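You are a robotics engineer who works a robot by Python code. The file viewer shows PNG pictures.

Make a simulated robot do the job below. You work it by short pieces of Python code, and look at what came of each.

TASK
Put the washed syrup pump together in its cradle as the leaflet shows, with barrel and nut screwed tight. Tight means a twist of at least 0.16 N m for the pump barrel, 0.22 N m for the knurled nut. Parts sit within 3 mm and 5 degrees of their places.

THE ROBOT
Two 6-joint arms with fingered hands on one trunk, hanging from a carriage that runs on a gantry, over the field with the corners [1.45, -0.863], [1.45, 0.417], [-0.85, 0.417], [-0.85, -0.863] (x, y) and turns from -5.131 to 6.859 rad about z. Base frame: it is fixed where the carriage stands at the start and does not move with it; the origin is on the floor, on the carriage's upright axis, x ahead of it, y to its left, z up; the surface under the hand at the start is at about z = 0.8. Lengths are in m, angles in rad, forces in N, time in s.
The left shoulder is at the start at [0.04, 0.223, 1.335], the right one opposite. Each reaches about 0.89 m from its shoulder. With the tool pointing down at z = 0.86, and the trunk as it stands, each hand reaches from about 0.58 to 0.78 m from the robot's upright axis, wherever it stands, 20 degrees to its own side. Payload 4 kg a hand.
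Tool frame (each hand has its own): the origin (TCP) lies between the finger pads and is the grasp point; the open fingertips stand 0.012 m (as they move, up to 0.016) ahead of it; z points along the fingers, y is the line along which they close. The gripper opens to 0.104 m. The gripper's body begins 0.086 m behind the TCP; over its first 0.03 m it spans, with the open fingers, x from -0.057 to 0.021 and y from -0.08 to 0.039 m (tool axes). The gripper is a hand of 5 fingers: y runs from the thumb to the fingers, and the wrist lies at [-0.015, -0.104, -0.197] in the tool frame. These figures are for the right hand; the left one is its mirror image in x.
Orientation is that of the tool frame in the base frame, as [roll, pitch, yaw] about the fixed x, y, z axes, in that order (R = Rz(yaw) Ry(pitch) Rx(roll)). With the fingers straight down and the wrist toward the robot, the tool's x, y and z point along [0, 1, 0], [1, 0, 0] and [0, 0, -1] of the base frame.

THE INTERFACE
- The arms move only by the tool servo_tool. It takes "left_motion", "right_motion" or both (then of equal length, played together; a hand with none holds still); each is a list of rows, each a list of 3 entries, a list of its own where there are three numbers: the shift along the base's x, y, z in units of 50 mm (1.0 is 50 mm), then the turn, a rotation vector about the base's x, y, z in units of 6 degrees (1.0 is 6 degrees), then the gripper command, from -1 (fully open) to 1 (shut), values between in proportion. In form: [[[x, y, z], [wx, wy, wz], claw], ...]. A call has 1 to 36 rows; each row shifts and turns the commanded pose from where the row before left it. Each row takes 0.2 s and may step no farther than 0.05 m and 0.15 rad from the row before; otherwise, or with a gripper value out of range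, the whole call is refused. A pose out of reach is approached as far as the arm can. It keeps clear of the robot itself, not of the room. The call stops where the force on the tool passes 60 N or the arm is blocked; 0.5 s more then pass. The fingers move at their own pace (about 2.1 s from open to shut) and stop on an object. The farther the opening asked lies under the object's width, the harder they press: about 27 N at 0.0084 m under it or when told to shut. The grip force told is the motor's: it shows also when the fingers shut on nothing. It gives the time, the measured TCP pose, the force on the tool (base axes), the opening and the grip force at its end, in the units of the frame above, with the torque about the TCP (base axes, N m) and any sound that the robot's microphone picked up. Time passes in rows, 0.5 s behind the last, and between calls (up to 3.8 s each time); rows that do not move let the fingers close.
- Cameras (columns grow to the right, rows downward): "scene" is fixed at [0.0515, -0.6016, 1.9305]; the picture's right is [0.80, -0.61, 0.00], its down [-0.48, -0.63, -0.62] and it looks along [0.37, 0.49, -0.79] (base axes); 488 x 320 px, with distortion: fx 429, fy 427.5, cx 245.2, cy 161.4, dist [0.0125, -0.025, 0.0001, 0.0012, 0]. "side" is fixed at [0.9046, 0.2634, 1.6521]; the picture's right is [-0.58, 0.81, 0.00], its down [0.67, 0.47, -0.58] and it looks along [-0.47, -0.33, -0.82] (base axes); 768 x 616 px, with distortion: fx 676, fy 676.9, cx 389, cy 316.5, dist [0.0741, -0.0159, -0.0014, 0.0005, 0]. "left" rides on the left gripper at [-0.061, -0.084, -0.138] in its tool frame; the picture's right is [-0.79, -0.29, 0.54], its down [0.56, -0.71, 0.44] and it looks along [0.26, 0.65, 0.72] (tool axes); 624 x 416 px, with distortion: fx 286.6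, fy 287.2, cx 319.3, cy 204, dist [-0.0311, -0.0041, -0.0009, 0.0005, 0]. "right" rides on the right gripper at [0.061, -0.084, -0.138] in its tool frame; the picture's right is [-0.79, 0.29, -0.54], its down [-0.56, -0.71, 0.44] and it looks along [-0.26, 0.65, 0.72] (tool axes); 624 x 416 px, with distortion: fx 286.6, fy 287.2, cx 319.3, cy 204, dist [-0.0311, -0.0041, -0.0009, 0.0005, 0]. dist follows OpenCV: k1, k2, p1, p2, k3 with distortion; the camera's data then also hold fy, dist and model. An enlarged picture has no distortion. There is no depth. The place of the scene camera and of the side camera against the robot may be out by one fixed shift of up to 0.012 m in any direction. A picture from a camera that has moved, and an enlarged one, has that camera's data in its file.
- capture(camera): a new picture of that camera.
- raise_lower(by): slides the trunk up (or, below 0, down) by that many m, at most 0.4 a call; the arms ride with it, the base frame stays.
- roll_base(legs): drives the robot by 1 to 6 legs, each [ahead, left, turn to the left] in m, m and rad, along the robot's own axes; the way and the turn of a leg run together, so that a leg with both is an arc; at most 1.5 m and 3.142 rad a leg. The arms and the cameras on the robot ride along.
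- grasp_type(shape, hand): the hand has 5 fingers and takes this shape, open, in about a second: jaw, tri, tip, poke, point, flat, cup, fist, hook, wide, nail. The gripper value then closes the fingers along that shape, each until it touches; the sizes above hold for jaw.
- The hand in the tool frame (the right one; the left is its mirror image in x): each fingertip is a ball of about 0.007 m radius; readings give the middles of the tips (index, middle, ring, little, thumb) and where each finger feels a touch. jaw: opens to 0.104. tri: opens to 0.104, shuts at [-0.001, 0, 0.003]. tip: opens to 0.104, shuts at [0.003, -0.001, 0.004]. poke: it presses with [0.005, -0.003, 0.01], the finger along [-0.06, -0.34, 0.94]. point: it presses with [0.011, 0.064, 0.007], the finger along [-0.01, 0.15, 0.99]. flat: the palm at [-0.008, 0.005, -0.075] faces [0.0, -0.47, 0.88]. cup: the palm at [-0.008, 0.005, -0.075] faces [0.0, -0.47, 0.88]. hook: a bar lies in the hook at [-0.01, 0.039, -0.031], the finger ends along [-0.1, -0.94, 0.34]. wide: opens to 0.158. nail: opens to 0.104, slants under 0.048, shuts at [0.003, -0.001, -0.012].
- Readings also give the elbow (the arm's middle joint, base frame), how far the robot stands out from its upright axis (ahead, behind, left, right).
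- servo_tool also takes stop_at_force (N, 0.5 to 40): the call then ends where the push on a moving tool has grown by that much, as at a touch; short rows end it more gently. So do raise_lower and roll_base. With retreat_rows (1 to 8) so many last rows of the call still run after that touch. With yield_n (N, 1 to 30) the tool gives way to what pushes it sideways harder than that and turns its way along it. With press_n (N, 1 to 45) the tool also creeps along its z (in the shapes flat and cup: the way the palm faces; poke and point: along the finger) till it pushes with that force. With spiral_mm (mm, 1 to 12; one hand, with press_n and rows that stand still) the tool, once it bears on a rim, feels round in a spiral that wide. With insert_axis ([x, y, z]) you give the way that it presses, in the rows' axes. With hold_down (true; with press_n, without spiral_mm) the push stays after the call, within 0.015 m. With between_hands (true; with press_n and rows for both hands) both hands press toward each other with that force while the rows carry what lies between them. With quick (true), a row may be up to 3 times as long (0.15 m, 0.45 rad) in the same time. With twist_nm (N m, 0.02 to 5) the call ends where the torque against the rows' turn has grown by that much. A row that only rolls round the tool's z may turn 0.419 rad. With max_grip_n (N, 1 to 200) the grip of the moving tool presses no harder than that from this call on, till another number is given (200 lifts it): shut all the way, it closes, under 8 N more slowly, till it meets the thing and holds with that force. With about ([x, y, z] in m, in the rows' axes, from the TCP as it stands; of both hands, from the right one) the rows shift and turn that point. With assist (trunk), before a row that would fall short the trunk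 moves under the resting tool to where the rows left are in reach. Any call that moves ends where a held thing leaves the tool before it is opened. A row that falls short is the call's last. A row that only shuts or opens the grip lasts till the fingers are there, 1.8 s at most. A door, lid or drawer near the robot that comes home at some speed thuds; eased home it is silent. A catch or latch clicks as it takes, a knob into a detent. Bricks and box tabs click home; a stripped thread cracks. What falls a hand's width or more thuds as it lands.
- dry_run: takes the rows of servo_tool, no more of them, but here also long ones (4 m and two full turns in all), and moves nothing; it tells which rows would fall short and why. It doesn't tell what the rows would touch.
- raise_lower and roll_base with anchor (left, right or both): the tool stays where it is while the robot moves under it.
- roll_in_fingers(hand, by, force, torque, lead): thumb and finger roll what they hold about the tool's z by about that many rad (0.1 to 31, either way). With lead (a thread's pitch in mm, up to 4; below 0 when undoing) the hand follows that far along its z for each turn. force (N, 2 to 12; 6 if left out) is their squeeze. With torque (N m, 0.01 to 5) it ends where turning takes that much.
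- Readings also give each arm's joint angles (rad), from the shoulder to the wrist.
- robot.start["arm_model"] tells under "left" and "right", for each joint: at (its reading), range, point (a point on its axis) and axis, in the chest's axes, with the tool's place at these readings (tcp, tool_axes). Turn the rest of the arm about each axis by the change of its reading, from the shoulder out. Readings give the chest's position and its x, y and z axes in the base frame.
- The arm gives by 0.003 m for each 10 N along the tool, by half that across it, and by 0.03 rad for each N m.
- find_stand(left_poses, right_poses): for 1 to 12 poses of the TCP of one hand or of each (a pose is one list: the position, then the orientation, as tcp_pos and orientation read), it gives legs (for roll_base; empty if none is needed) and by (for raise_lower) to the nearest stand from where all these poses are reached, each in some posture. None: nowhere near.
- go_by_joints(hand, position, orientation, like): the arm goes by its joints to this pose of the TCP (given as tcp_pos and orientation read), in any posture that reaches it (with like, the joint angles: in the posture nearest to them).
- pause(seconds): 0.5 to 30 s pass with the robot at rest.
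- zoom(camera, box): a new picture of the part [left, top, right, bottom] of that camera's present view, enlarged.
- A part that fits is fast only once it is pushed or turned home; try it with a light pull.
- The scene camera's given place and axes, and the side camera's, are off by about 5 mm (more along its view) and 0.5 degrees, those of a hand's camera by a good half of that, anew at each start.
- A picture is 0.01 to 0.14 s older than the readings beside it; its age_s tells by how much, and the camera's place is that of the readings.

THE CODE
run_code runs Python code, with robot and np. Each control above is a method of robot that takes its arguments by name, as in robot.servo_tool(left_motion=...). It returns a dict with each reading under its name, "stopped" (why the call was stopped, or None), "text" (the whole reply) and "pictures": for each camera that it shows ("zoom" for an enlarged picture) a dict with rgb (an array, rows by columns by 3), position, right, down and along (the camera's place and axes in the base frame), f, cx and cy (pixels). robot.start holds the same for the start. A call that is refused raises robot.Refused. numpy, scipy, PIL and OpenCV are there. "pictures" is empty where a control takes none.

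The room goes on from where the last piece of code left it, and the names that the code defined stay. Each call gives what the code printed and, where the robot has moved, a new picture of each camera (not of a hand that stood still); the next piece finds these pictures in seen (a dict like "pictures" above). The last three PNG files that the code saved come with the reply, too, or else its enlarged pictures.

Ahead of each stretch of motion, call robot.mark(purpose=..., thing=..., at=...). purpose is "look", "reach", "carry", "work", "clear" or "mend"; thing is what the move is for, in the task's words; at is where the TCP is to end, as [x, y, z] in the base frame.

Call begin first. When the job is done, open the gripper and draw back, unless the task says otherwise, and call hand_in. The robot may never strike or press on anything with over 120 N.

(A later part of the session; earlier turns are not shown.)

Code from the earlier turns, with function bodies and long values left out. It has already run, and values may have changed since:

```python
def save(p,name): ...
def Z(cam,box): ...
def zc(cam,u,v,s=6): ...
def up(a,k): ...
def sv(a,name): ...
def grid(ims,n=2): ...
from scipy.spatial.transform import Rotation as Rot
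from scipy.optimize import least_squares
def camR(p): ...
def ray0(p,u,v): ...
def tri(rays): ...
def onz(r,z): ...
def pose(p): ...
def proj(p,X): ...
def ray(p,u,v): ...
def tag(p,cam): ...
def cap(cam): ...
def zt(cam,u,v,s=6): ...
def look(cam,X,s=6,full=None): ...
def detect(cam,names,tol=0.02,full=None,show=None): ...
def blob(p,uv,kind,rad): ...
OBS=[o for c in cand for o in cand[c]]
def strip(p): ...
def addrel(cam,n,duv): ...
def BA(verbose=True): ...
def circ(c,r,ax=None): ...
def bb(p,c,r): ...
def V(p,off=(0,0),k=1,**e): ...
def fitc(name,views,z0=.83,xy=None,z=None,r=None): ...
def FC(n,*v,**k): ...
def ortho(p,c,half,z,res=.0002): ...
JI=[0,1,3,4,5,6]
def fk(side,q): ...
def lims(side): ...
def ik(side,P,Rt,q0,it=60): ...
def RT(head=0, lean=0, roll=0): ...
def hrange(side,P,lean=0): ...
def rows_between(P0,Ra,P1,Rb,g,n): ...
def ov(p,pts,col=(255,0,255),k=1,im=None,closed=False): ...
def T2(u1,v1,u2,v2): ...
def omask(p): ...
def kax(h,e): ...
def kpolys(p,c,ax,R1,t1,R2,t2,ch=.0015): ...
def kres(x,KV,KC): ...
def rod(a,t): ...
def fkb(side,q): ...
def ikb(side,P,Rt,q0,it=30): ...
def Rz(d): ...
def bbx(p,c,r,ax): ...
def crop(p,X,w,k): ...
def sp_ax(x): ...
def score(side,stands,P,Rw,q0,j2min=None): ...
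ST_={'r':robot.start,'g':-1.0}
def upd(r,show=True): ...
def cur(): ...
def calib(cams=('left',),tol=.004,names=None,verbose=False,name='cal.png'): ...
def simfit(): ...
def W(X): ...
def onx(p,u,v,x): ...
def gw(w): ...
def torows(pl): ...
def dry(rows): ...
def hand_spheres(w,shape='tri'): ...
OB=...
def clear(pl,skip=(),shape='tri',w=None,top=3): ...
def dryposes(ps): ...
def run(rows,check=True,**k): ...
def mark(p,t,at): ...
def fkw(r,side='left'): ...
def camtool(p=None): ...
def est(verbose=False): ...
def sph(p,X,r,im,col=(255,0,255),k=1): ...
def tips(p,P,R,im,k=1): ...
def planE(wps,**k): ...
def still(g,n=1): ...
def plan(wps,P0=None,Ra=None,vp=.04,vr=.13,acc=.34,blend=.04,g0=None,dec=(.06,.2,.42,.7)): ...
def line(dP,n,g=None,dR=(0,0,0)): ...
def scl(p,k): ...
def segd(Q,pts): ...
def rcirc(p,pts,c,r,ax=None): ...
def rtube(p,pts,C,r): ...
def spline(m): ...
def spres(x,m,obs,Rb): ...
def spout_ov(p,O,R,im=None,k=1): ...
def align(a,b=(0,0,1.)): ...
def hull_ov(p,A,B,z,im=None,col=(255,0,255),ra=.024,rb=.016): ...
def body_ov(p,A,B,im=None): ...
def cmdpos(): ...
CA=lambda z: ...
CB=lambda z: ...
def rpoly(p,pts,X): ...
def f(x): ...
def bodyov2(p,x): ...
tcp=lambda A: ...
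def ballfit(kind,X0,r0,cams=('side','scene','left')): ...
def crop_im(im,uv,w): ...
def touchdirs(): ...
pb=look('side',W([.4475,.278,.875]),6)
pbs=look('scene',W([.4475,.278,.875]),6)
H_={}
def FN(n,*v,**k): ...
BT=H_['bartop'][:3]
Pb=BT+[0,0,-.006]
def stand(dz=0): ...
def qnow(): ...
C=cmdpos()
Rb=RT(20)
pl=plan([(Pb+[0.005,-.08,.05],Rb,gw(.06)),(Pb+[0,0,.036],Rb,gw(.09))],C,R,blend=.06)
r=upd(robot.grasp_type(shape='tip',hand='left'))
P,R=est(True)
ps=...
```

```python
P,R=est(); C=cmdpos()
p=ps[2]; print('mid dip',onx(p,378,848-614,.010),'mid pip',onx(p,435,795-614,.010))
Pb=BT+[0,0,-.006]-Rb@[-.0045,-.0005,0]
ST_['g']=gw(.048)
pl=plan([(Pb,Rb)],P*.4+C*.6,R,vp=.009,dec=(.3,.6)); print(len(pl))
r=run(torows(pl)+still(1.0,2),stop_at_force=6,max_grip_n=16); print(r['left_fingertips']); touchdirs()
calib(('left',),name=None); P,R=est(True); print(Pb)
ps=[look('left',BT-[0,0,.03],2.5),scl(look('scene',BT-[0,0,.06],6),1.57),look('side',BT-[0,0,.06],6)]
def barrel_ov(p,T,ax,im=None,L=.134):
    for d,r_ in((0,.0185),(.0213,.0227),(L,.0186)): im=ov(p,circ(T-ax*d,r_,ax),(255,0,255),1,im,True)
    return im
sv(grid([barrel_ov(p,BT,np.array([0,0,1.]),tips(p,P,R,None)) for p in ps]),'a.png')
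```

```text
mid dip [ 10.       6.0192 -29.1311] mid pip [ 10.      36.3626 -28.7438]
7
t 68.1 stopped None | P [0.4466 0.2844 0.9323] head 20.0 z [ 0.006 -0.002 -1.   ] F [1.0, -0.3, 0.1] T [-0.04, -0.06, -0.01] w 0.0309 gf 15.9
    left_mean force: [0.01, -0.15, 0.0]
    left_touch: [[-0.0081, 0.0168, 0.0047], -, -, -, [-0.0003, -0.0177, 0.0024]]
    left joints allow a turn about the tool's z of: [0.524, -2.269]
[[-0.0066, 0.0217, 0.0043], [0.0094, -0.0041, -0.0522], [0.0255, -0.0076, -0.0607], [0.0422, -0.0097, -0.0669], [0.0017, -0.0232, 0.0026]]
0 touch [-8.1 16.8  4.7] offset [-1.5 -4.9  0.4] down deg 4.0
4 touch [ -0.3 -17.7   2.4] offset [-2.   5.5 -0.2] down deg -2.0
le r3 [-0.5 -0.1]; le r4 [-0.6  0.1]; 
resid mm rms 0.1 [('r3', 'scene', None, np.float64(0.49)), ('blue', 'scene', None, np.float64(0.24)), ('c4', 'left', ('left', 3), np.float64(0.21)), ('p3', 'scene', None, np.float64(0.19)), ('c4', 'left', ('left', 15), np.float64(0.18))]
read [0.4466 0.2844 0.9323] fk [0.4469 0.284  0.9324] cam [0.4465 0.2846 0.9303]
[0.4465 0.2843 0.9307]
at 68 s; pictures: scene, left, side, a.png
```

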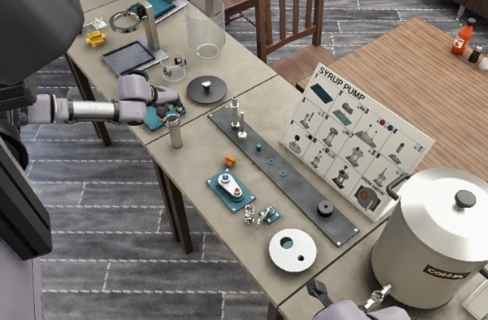

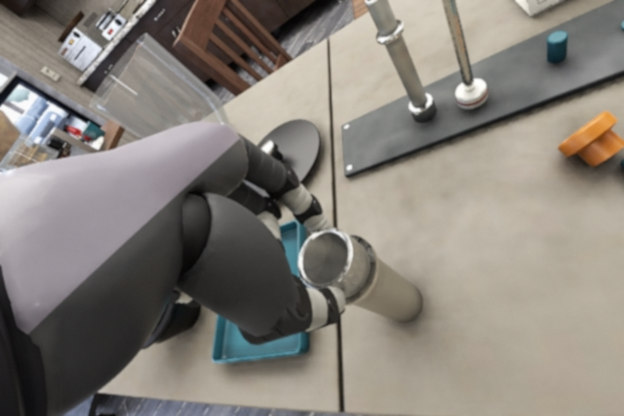

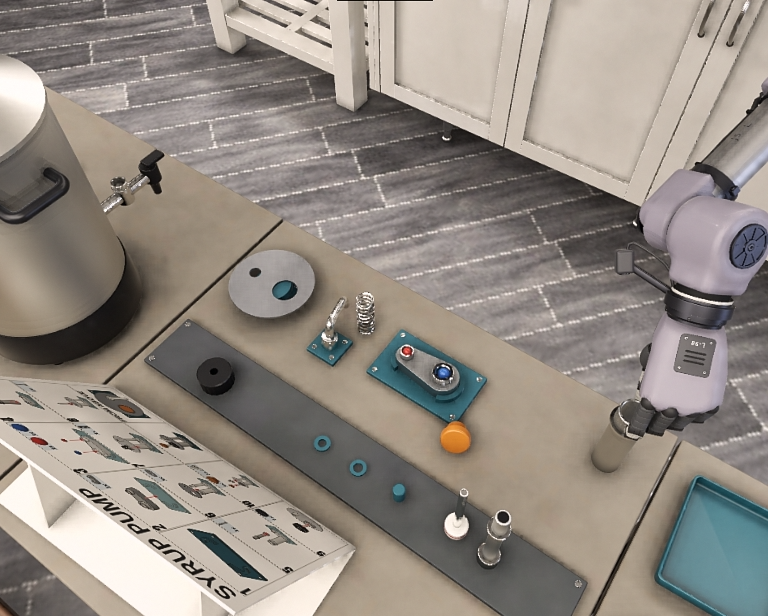

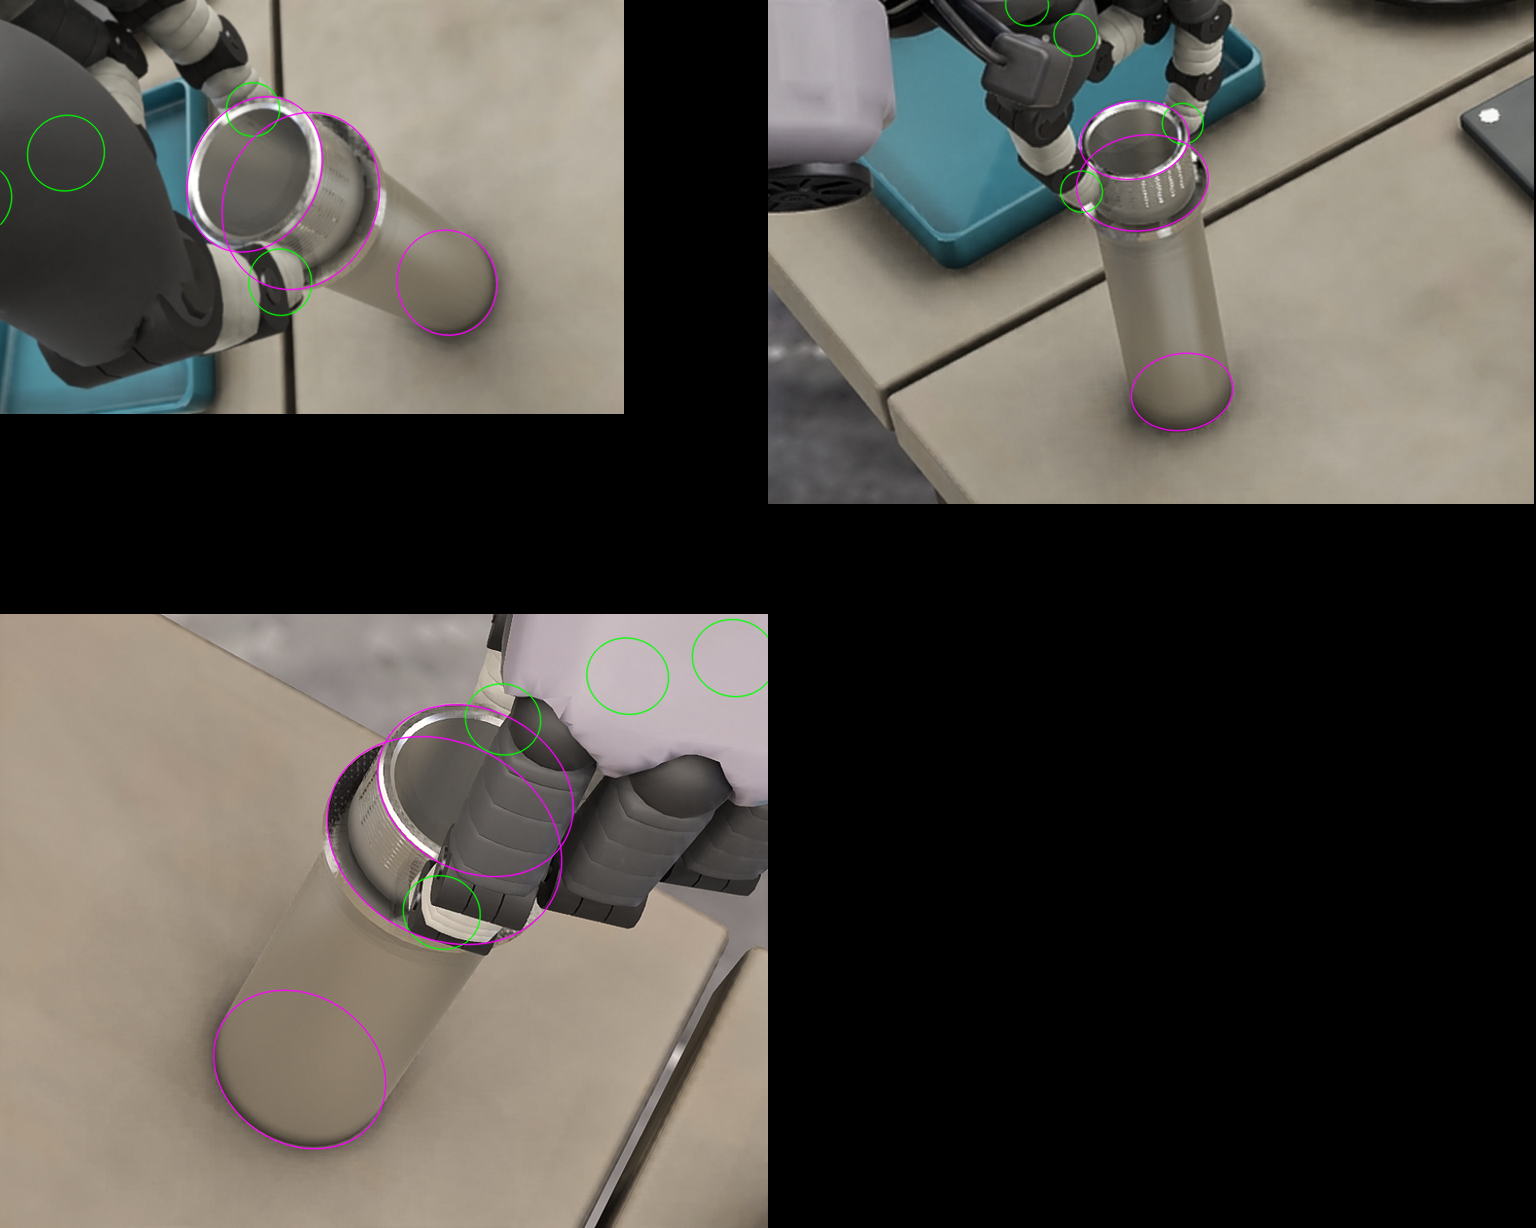

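```python
P,R=est(); C=cmdpos(); Tt=(BT-P)@R; OB.pop('barrel')
Rn=Rz(-15)@R; Ph=CA(.858+.134)-Rn@Tt
pl=plan([(P+[0,0,.072],R),(Ph+[0,0,.012],Rn),(Ph,Rn)],C,R,blend=.04,vp=.035); print(len(pl))
mark('carry','pump barrel',Ph-[0,0,.018])
r=run(torows(pl)+still(1.0,1)); touchdirs(); calib(('left',),name=None); P,R=est(True); print('est-cmd',(P-cmdpos())*1000,Ph)
T2_=P+R@Tt; ax=-R[:,2]
BV=[scl(look('left',T2_-ax*.04,2.8),1.23),look('side',T2_-ax*.085,6),scl(look('scene',T2_-ax*.075,6),1.57),scl(look('left',T2_-ax*.134,6),1.23)]
sv(grid([barrel_ov(p,T2_,ax) for p in BV]),'a.png'); sv(grid(BV),'b.png')
```

```text
14
t 71.2 stopped None | P [0.4789 0.0476 0.9855] head 4.8 z [ 0.     0.002 -1.   ] F [0.9, 0.2, -2.6] T [0.01, 0.01, 0.03] w 0.0301 gf 15.5
    left_touch: [[-0.0076, 0.0174, 0.0037], -, -, -, [-0.0019, -0.0183, 0.0033]]
    left joints allow a turn about the tool's z of: [2.269, -1.92]
0 touch [-7.6 17.4  3.7] offset [-1.  -4.3 -0.6] down deg -8.0
4 touch [ -1.9 -18.3   3.3] offset [-1.7  4.6  0.2] down deg 2.0
le c1 [0.  0.4]; le c2 [0.1 0.5]; le c3 [-0.1  0.7]; le p2 [-1.6  1.4]; le p3 [0.1 0.4]; le p4 [-0.   0.4]; 
resid mm rms 0.16 [('p2', 'left', ('left', 32), np.float64(1.34)), ('r3', 'scene', None, np.float64(0.5)), ('p2', 'left', ('left', 3), np.float64(0.3)), ('blue', 'scene', None, np.float64(0.25)), ('p2', 'side', None, np.float64(0.25))]
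read [0.4789 0.0476 0.9855] fk [0.4807 0.047  0.9859] cam [0.4801 0.0475 0.9851]
est-cmd [ 0.7463 -0.405  -0.5835] [0.4795 0.0483 0.9858]
at 71 s; pictures: scene, left, side, a.png, b.png
```

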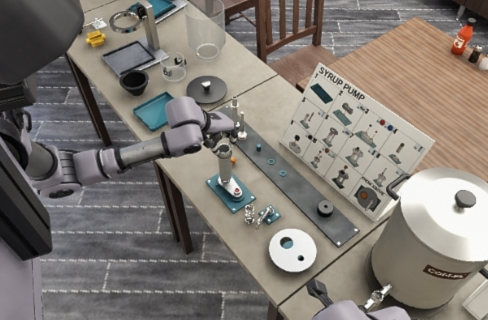

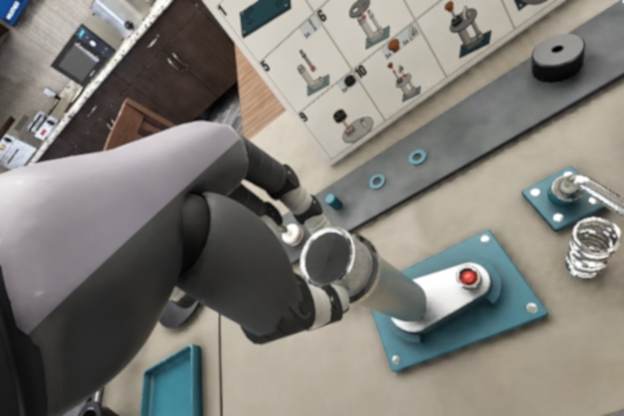

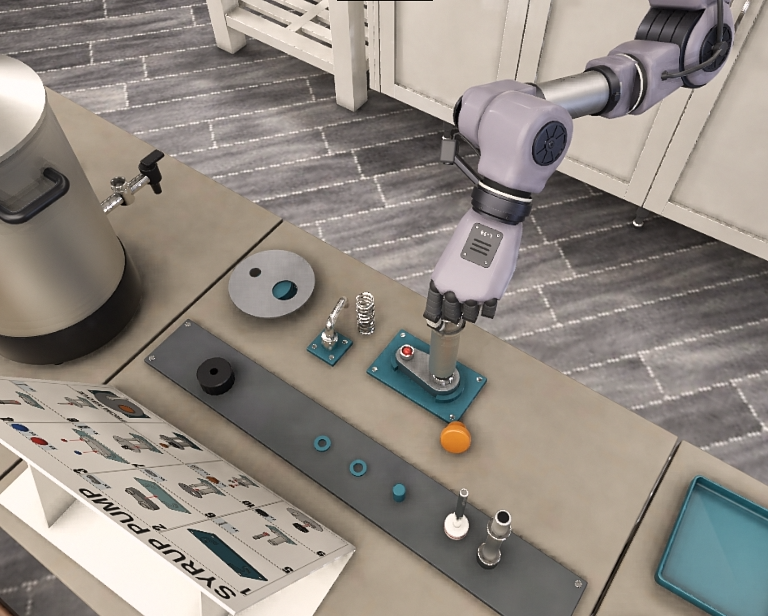

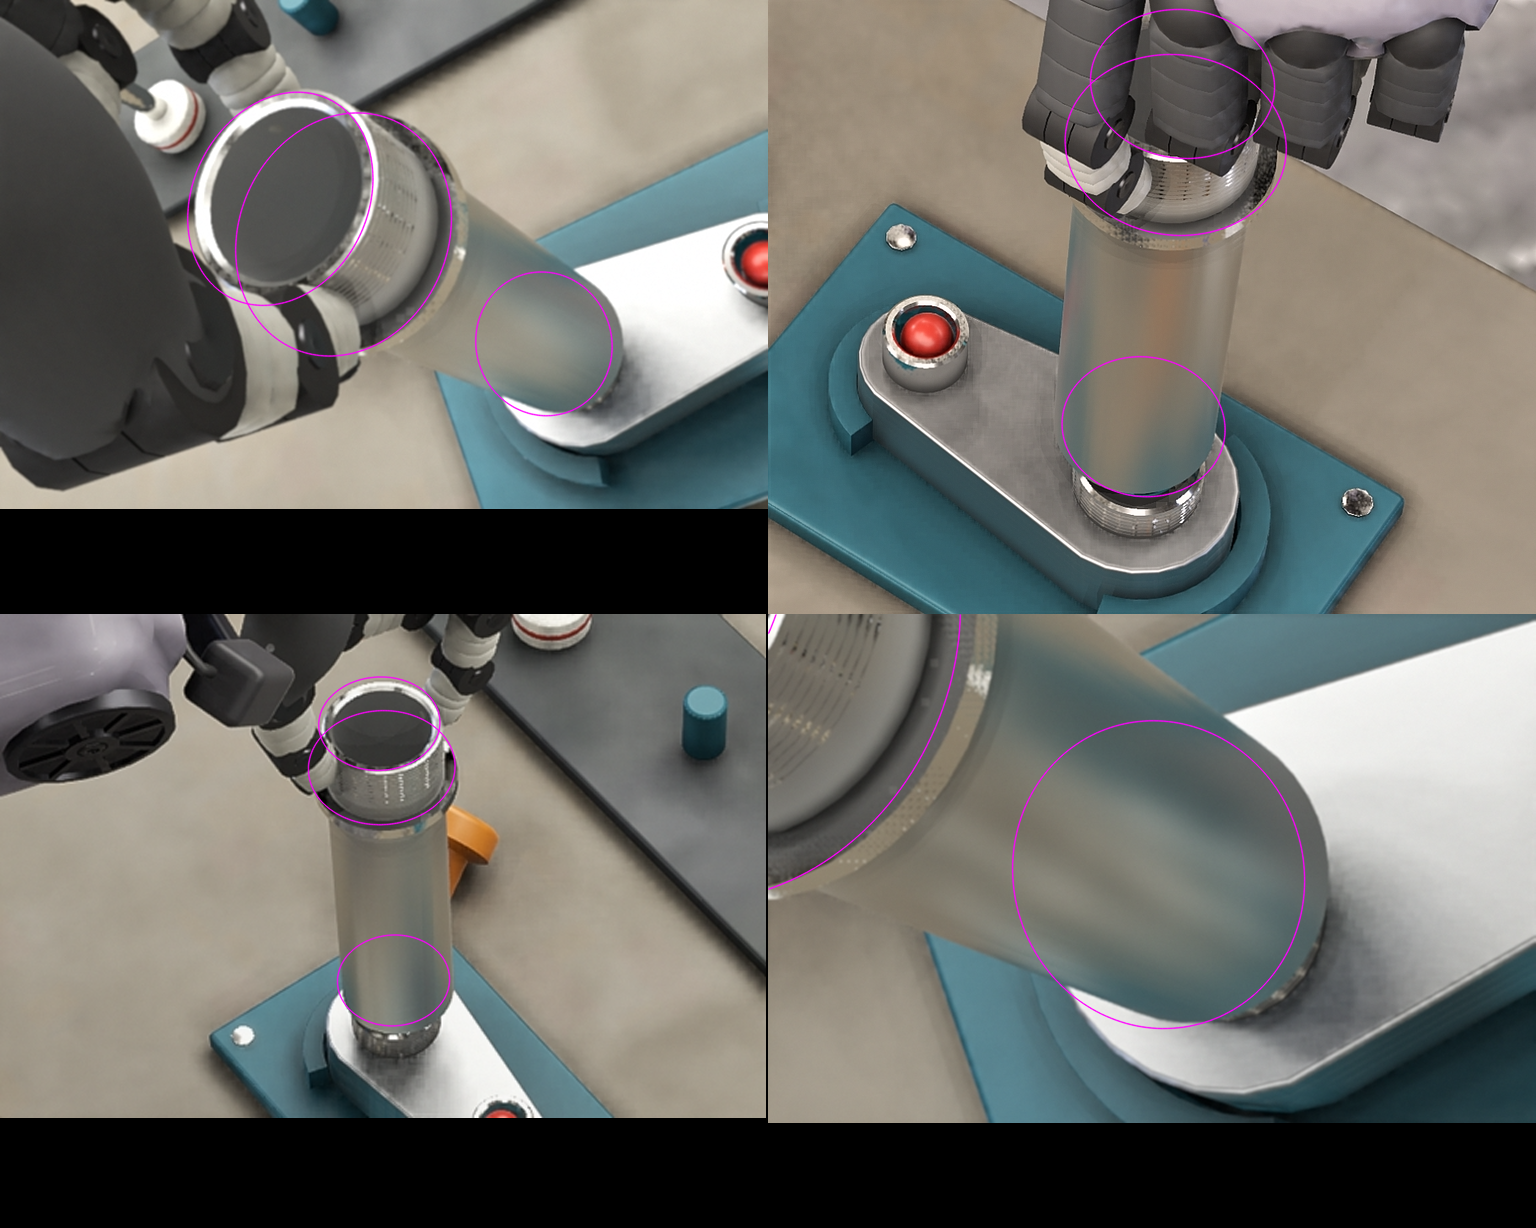

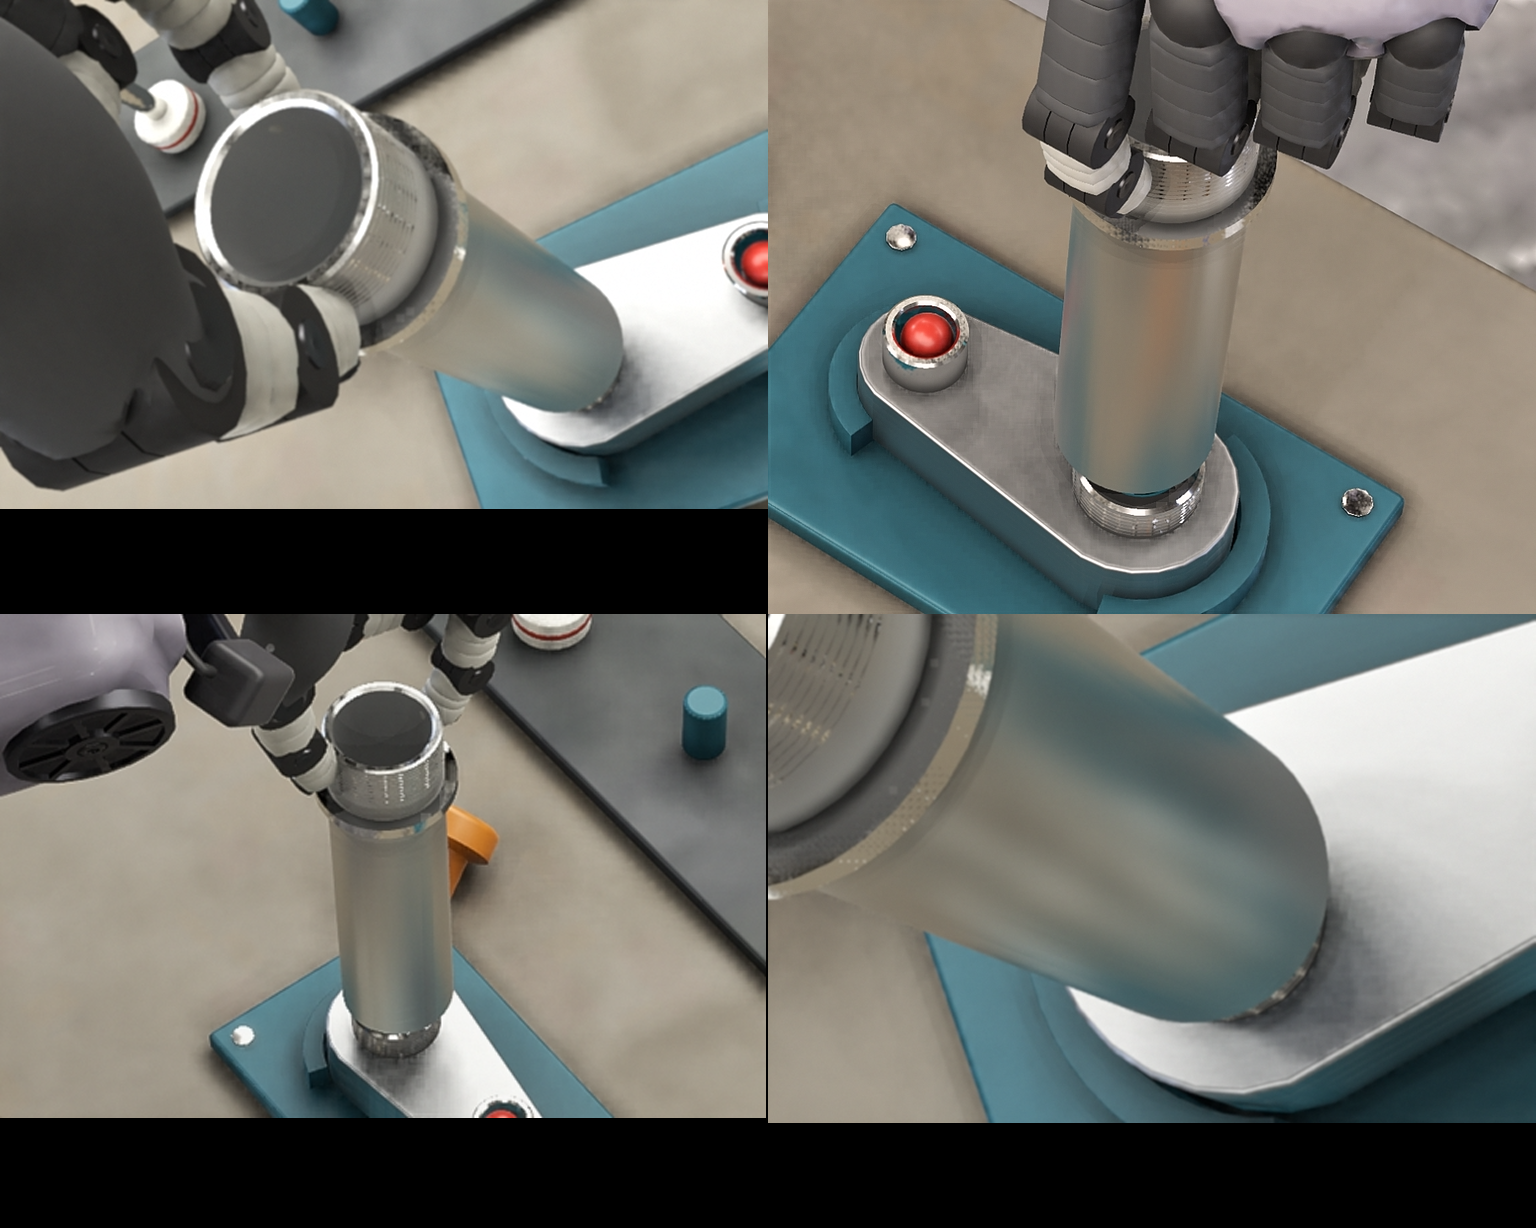

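```python
OBS[:]=[o for o in OBS if not(o[0]=='p2' and o[1]['shot']==('left',32))]; BA(False)
def axfit(obs,T0,ax0=(0,0,1.),free=(),fix_axis=False,show=True):
    """obs: (pic, offset, (d,r) or ('side',d0,d1,r), points); T = top centre, d measured down the axis"""
    def un(x):
        a=np.array([x[3],x[4],1.]); return x[:3],a/np.linalg.norm(a)
    def f(x):
        T,a=un(x); r=[]; val=lambda v: x[5+[n for n,_ in free].index(v)] if isinstance(v,str) else v
        for p,off,k,pts in obs:
            pts=np.array(pts,float)-off
            if k[0]=='side': r+=list(rtube(p,pts,np.array([T-a*val(k[1]),T-a*val(k[2])]),val(k[3])))
            else: r+=list(rcirc(p,pts,T-a*val(k[0]),val(k[1]),a))
        if fix_axis: r+=list((x[3:5]-np.array(ax0[:2])/ax0[2])*1e4)
        return np.array(r)
    s=least_squares(f,np.r_[T0,np.array(ax0[:2])/ax0[2],[v for _,v in free]],x_scale=[1e-3]*3+[.01]*2+[1e-3]*len(free),loss='soft_l1',f_scale=.3); T,a=un(s.x)
    if show:
        print('top',T,'axis deg',np.degrees(a[:2]).round(2),{n:round(s.x[5+i]*1000,2) for i,(n,_) in enumerate(free)},'rms',np.sqrt(np.mean(s.fun**2)).round(2))
        i=0; o=[]
        for p,off,k,pts in obs: o.append((p['cam'][:2],round(float(s.fun[i:i+len(pts)].mean()),2),round(float(s.fun[i:i+len(pts)].std()),2))); i+=len(pts)
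        print('  ',o)
    return T,a,s.x[5:]
ob=[(BV[0],(0,0),(0,'rt'),[(196,205),(215,145),(260,100),(305,90),(350,107),(378,165),(372,225),(205,255),(235,285)]),(BV[0],(0,0),(0,.0154),[(211,205),(240,130),(300,106),(350,135),(363,185),(335,255),(270,283)]),
(BV[2],(0,614),(0,'rt'),[(324,725),(345,692),(385,682),(425,695),(443,728),(420,763),(385,772),(345,762)]),
(BV[1],(768,0),(.134,'r'),[(1057,425),(1070,462),(1100,484),(1140,492),(1180,483),(1208,458),(1219,425)]),(BV[2],(0,614),(.134,'r'),[(342,995),(360,1025),(398,1035),(435,1024),(453,995)]),
(BV[3],(768,614),(.134,'r'),[(1329,880),(1315,810),(1270,750),(1310,950),(1260,1002),(1190,1022),(1130,1012)]),
(BV[1],(768,0),('side',0,.134,'r'),[(1070,230),(1062,340),(1243,250),(1229,350)]),(BV[2],(0,614),('side',0,.134,'r'),[(330,830),(336,920),(447,830),(450,920)])]
Tb,ab,_=axfit(ob,T2_,free=[('r',.0186),('rt',.0185)])
ob=[(BV[1],(768,0),(0,.015),[(1078,500),(1100,527),(1140,538),(1180,527),(1200,500)]),(BV[1],(768,0),(0,.024),[(1110,568),(1140,572),(1195,562),(1230,530),(1239,495)]),
(BV[3],(768,614),(0,.024),[(1072,1000),(1110,1050),(1180,1088),(1260,1096)]),(BV[2],(0,614),(0,.024),[(328,1030),(332,1008),(335,1055)]),(BV[2],(0,614),(0,.015),[(360,1045),(395,1057),(430,1045)])]
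TA,_,_=axfit(ob,CA(.8326),fix_axis=True); print(CA(.8326),'bottom-boss',(Tb-ab*.134-TA)*1000)
```

```text
resid mm rms 0.1 [('r3', 'scene', None, np.float64(0.51)), ('blue', 'scene', None, np.float64(0.24)), ('c4', 'left', ('left', 3), np.float64(0.2)), ('p3', 'scene', None, np.float64(0.19)), ('r3', 'left', ('left', 30), np.float64(0.18))]
top [0.4808 0.0418 0.9896] axis deg [0.57 0.6 ] {'r': np.float64(18.52), 'rt': np.float64(18.32)} rms 0.38
   [('le', 0.13, 0.37), ('le', 0.22, 0.37), ('sc', -0.1, 0.21), ('si', 0.01, 0.52), ('sc', 0.4, 0.37), ('le', -0.06, 0.23), ('si', -0.04, 0.26), ('sc', -0.07, 0.05)]
top [0.4803 0.0434 0.8323] axis deg [-0.  0.] {} rms 0.46
   [('si', -0.02, 0.18), ('si', 0.08, 0.34), ('le', -0.09, 0.2), ('sc', -0.81, 0.68), ('sc', -0.15, 0.29)]
[0.4799 0.0435 0.8325] bottom-boss [-0.8168 -3.0095 23.3695]
at 71 s; pictures: none, as the robot has not moved
```

```python
AX=(TA+CA(.8326))/2; P,R=est(); Bb=Tb-ab*.134; dR=align(ab); Rn=dR@R; tcp=lambda B:B+dR@(P-Bb)
pl=plan([(tcp(AX+[0,0,.017]),Rn),(tcp(AX+[0,0,-.001]),Rn)],P,R,vp=.0025,vr=.02,blend=.001,acc=1,dec=()); print(len(pl))
r=run(torows(pl),stop_at_force=3); touchdirs(); calib(('left',),names=['c1','c2','c3','p3','p4'],name=None); P2,R2=est(True)
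Tt=(Tb-P)@R; at=ab@R; T2_=P2+R2@Tt; ax=R2@at; print('bottom-boss',(T2_-ax*.134-AX)*1000)
BV=[scl(look('left',T2_-ax*.04,2.8),1.23),look('side',T2_-ax*.085,6),scl(look('scene',T2_-ax*.075,6),1.57),scl(look('left',T2_-ax*.134,6),1.23)]
sv(grid([barrel_ov(p,T2_,ax) for p in BV]),'a.png')
```

```text
11
t 73.2 stopped stopped in row 7 (left hand): the force on the tool changed by as much as was asked; the commanded pose now lies on the row's line, as far along as the tool got | P [0.4792 0.0502 0.9747] head 5.0 z [ 0.006  0.012 -1.   ] F [0.0, -0.5, -0.3] T [-0.03, 0.03, 0.04] w 0.0304 gf 15.9
    left_touch: [[-0.008, 0.0168, 0.0036], -, -, -, [-0.0016, -0.0188, 0.003]]
    left joints allow a turn about the tool's z of: [2.443, -1.92]
    stopped in row 7 (left hand): the force on the tool changed by as much as was asked; the commanded pose now lies on the row's line, as far along as the tool got
0 touch [-8.  16.8  3.6] offset [-1.4 -4.9 -0.7] down deg -8.0
4 touch [ -1.6 -18.8   3. ] offset [-1.4  4.1 -0.1] down deg -1.0
le c1 [ 0.2 -1. ]; le c2 [ 0.1 -0.9]; le c3 [-0.2 -1. ]; le p3 [ 0.3 -1. ]; le p4 [ 0.4 -1.1]; 
resid mm rms 0.09 [('r3', 'scene', None, np.float64(0.48)), ('blue', 'scene', None, np.float64(0.23)), ('p3', 'scene', None, np.float64(0.18)), ('c4', 'left', ('left', 3), np.float64(0.18)), ('r3', 'left', ('left', 30), np.float64(0.18))]
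read [0.4792 0.0502 0.9747] fk [0.4801 0.0503 0.9748] cam [0.4791 0.0503 0.974 ]
bottom-boss [-1.0504  0.6773 12.31  ]
at 73 s; pictures: scene, left, side, a.png
```

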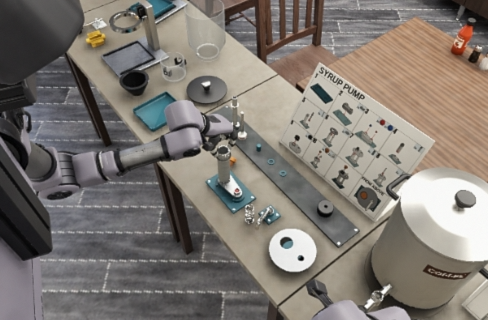

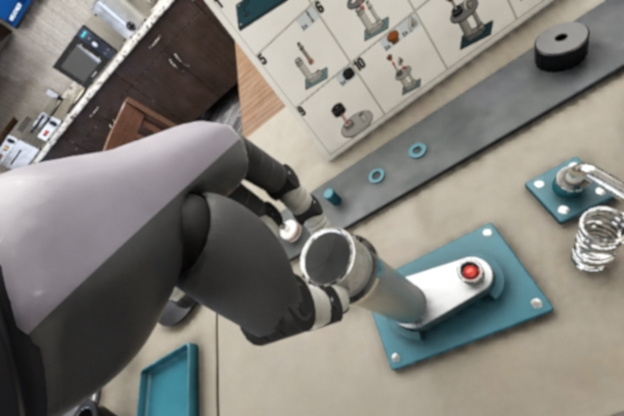

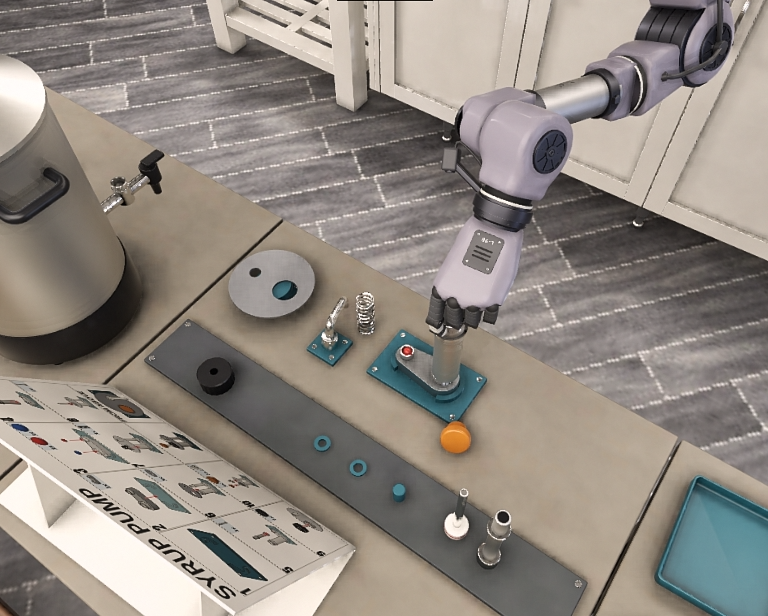

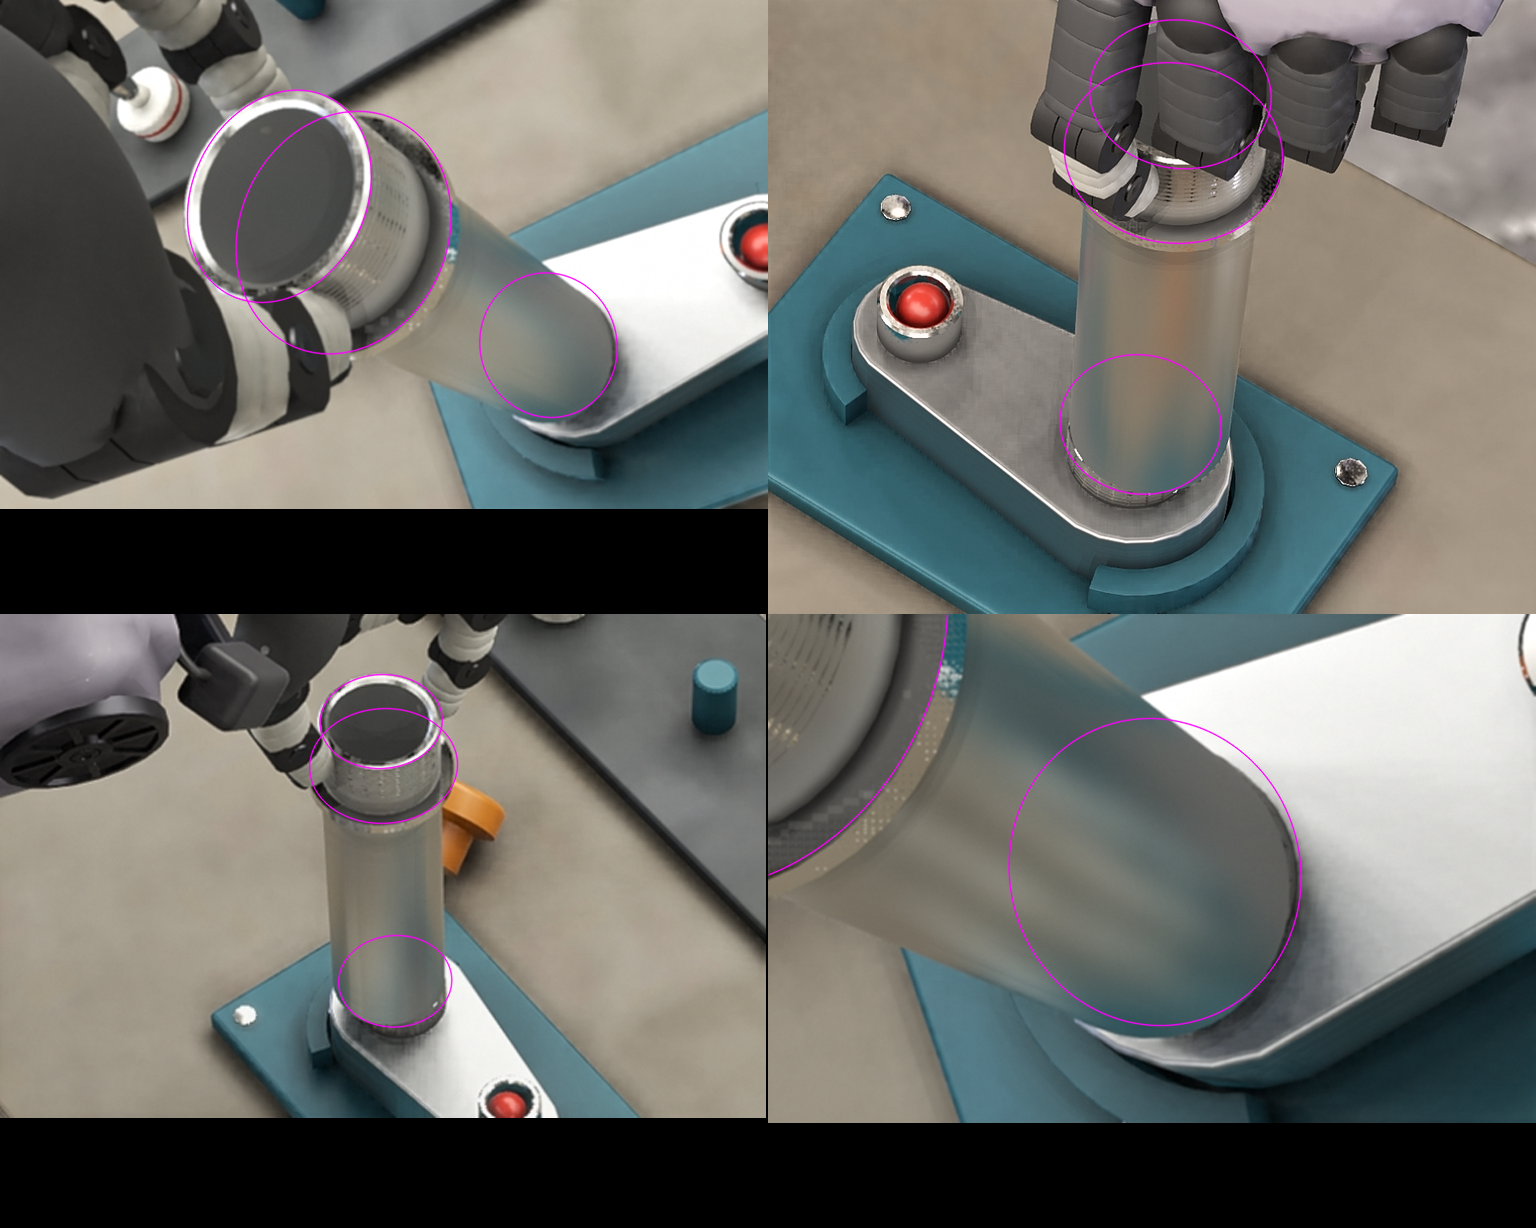

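```python
BV2=[BV[0],crop(look('side',AX+[0,0,.02],6),AX+[0,0,.02],300,2.5),crop(look('scene',AX+[0,0,.02],6),AX+[0,0,.02],150,5),BV[3]]
sv(grid(BV2),'a.png'); print([p['rgb'].shape for p in BV2])
```

```text
[(509, 768, 3), (750, 750, 3), (750, 750, 3), (509, 768, 3)]
at 73 s; pictures: a.png
```

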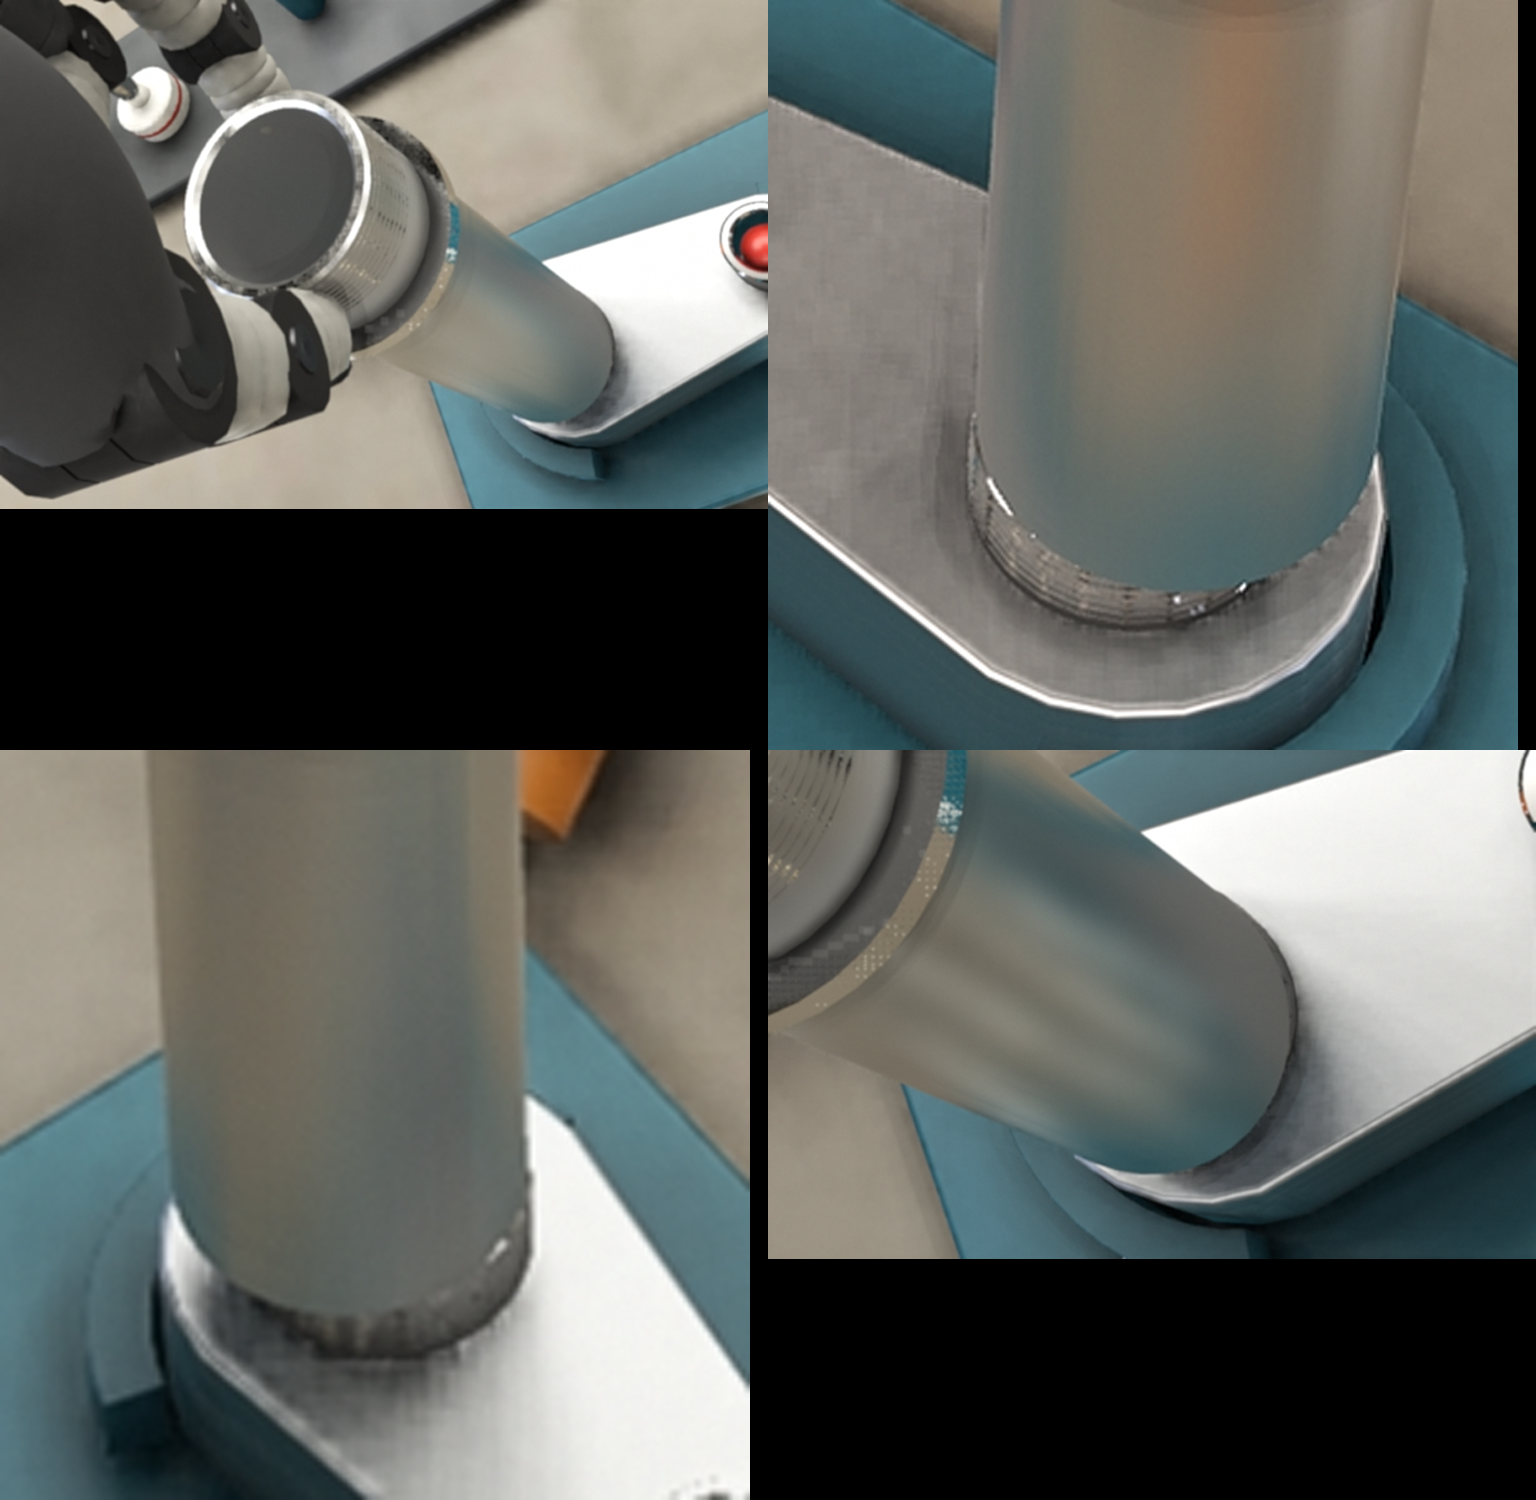

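```python
ob=[(BV2[0],(0,0),(0,.0184),[(185,215),(205,150),(250,103),(300,90),(345,108),(370,165),(363,225),(197,262),(228,290)]),(BV2[0],(0,0),(0,.0154),[(200,213),(228,140),(290,108),(340,130),(354,185),(325,255),(262,287)]),
(BV[2],(0,614),(0,.0184),[(319,722),(340,685),(380,674),(420,688),(439,720),(415,757),(380,766),(340,755)]),
(BV2[1],(768,0),(.134,.0185),[(977,420),(1000,495),(1060,558),(1130,586),(1190,591),(1260,578),(1330,530),(1372,465)]),(BV2[2],(0,750),(.134,.0185),[(175,1195),(210,1260),(280,1305),(350,1317),(430,1300),(500,1250)]),
(BV2[3],(768,750),(.134,.0185),[(1289,1020),(1275,960),(1240,910),(1275,1090),(1230,1148),(1160,1174),(1100,1165)]),
(BV2[1],(768,0),('side',0,.134,.0185),[(998,40),(988,190),(980,330),(1425,80),(1400,290),(1382,410)]),(BV2[2],(0,750),('side',0,.134,.0185),[(148,780),(158,980),(168,1150),(521,800),(524,1000),(526,1140)])]
Tb,ab,_=axfit(ob,T2_)
ob=[(BV2[1],(768,0),(0,.015),[(968,490),(990,560),(1060,615),(1140,631),(1210,618)]),(BV2[1],(768,0),(0,.024),[(990,678),(1060,710),(1140,718),(1230,706),(1310,662),(1365,590),(1386,515)]),
(BV2[3],(768,750),(0,.024),[(1076,1160),(1130,1190),(1200,1206),(1260,1198)]),(BV2[2],(0,750),(0,.024),[(160,1260),(172,1320),(205,1365),(575,1130)]),(BV2[2],(0,750),(0,.015),[(300,1345),(370,1361),(450,1347),(510,1300),(533,1235)])]
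TA,_,_=axfit(ob,CA(.8326),fix_axis=True); print(CA(.8326),'bottom-boss',(Tb-ab*.134-TA)*1000,'top-boss',(Tb-TA)*1000)
```

```text
top [0.4794 0.0445 0.979 ] axis deg [ 0.64 -0.59] {} rms 0.26
   [('le', 0.06, 0.35), ('le', 0.12, 0.18), ('sc', -0.32, 0.3), ('si', -0.02, 0.15), ('sc', 0.11, 0.22), ('le', -0.06, 0.06), ('si', 0.09, 0.1), ('sc', -0.03, 0.15)]
top [0.4805 0.0433 0.832 ] axis deg [-0.  0.] {} rms 0.18
   [('si', -0.02, 0.1), ('si', -0.01, 0.14), ('le', -0.03, 0.21), ('sc', 0.05, 0.15), ('sc', -0.01, 0.3)]
[0.4799 0.0435 0.8325] bottom-boss [-2.5659  2.6186 12.9528] top-boss [ -1.0727   1.2405 146.9374]
at 73 s; pictures: none, as the robot has not moved
```

```python
AX=(TA*2+CA(.8326))/3; P,R=est()
mark('mend','pump barrel',P+[.001,-.001,-.005])
dR=align(ab); dR=Rot.from_rotvec(Rot.from_matrix(dR).as_rotvec()*.7).as_matrix()
Pn=np.r_[AX[:2],Tb[2]+.0022]+dR@(P-Tb); w=Rot.from_matrix(dR).as_rotvec()
r=run(line([0,0,.0022],1)+line((Pn-P)*[1,1,0],3,dR=w)+still(1.0,1)); calib(('left',),names=['c1','c2','c3','p3','p4'],name=None); P2,R2=est(True); print(Pn)
T2_=P2+R2@((Tb-P)@R)
BV=[scl(look('left',T2_-[0,0,.04],2.8),1.23),crop(look('side',AX+[0,0,.02],6),AX+[0,0,.02],300,2.5),crop(look('scene',AX+[0,0,.02],6),AX+[0,0,.02],150,5),scl(look('left',T2_-[0,0,.134],6),1.23)]
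Tn=np.r_[AX[:2],T2_[2]]
sv(grid([barrel_ov(p,Tn,np.array([0,0,1.])) for p in BV]),'a.png')
```

```text
t 74.3 stopped None | P [0.4789 0.0502 0.9757] head 4.9 z [ 0.018  0.002 -1.   ] F [0.8, -0.8, -3.0] T [0.02, -0.03, 0.02] w 0.0302 gf 16.2
    left_touch: [[-0.0079, 0.0165, 0.0038], -, -, -, [-0.0016, -0.0184, 0.0036]]
    left joints allow a turn about the tool's z of: [2.443, -1.92]
le c1 [-0.1  0.1]; le c2 [-0.3 -0. ]; le c3 [-0.  -0.2]; le p3 [-0.2  0.3]; le p4 [-0.2  0.2]; 
resid mm rms 0.09 [('r3', 'scene', None, np.float64(0.48)), ('blue', 'scene', None, np.float64(0.23)), ('c4', 'left', ('left', 3), np.float64(0.2)), ('p3', 'scene', None, np.float64(0.19)), ('r3', 'left', ('left', 30), np.float64(0.18))]
read [0.4789 0.0502 0.9757] fk [0.4795 0.0477 0.9764] cam [0.4783 0.0483 0.9747]
[0.48   0.0491 0.9761]
at 74 s; pictures: scene, side, a.png
```

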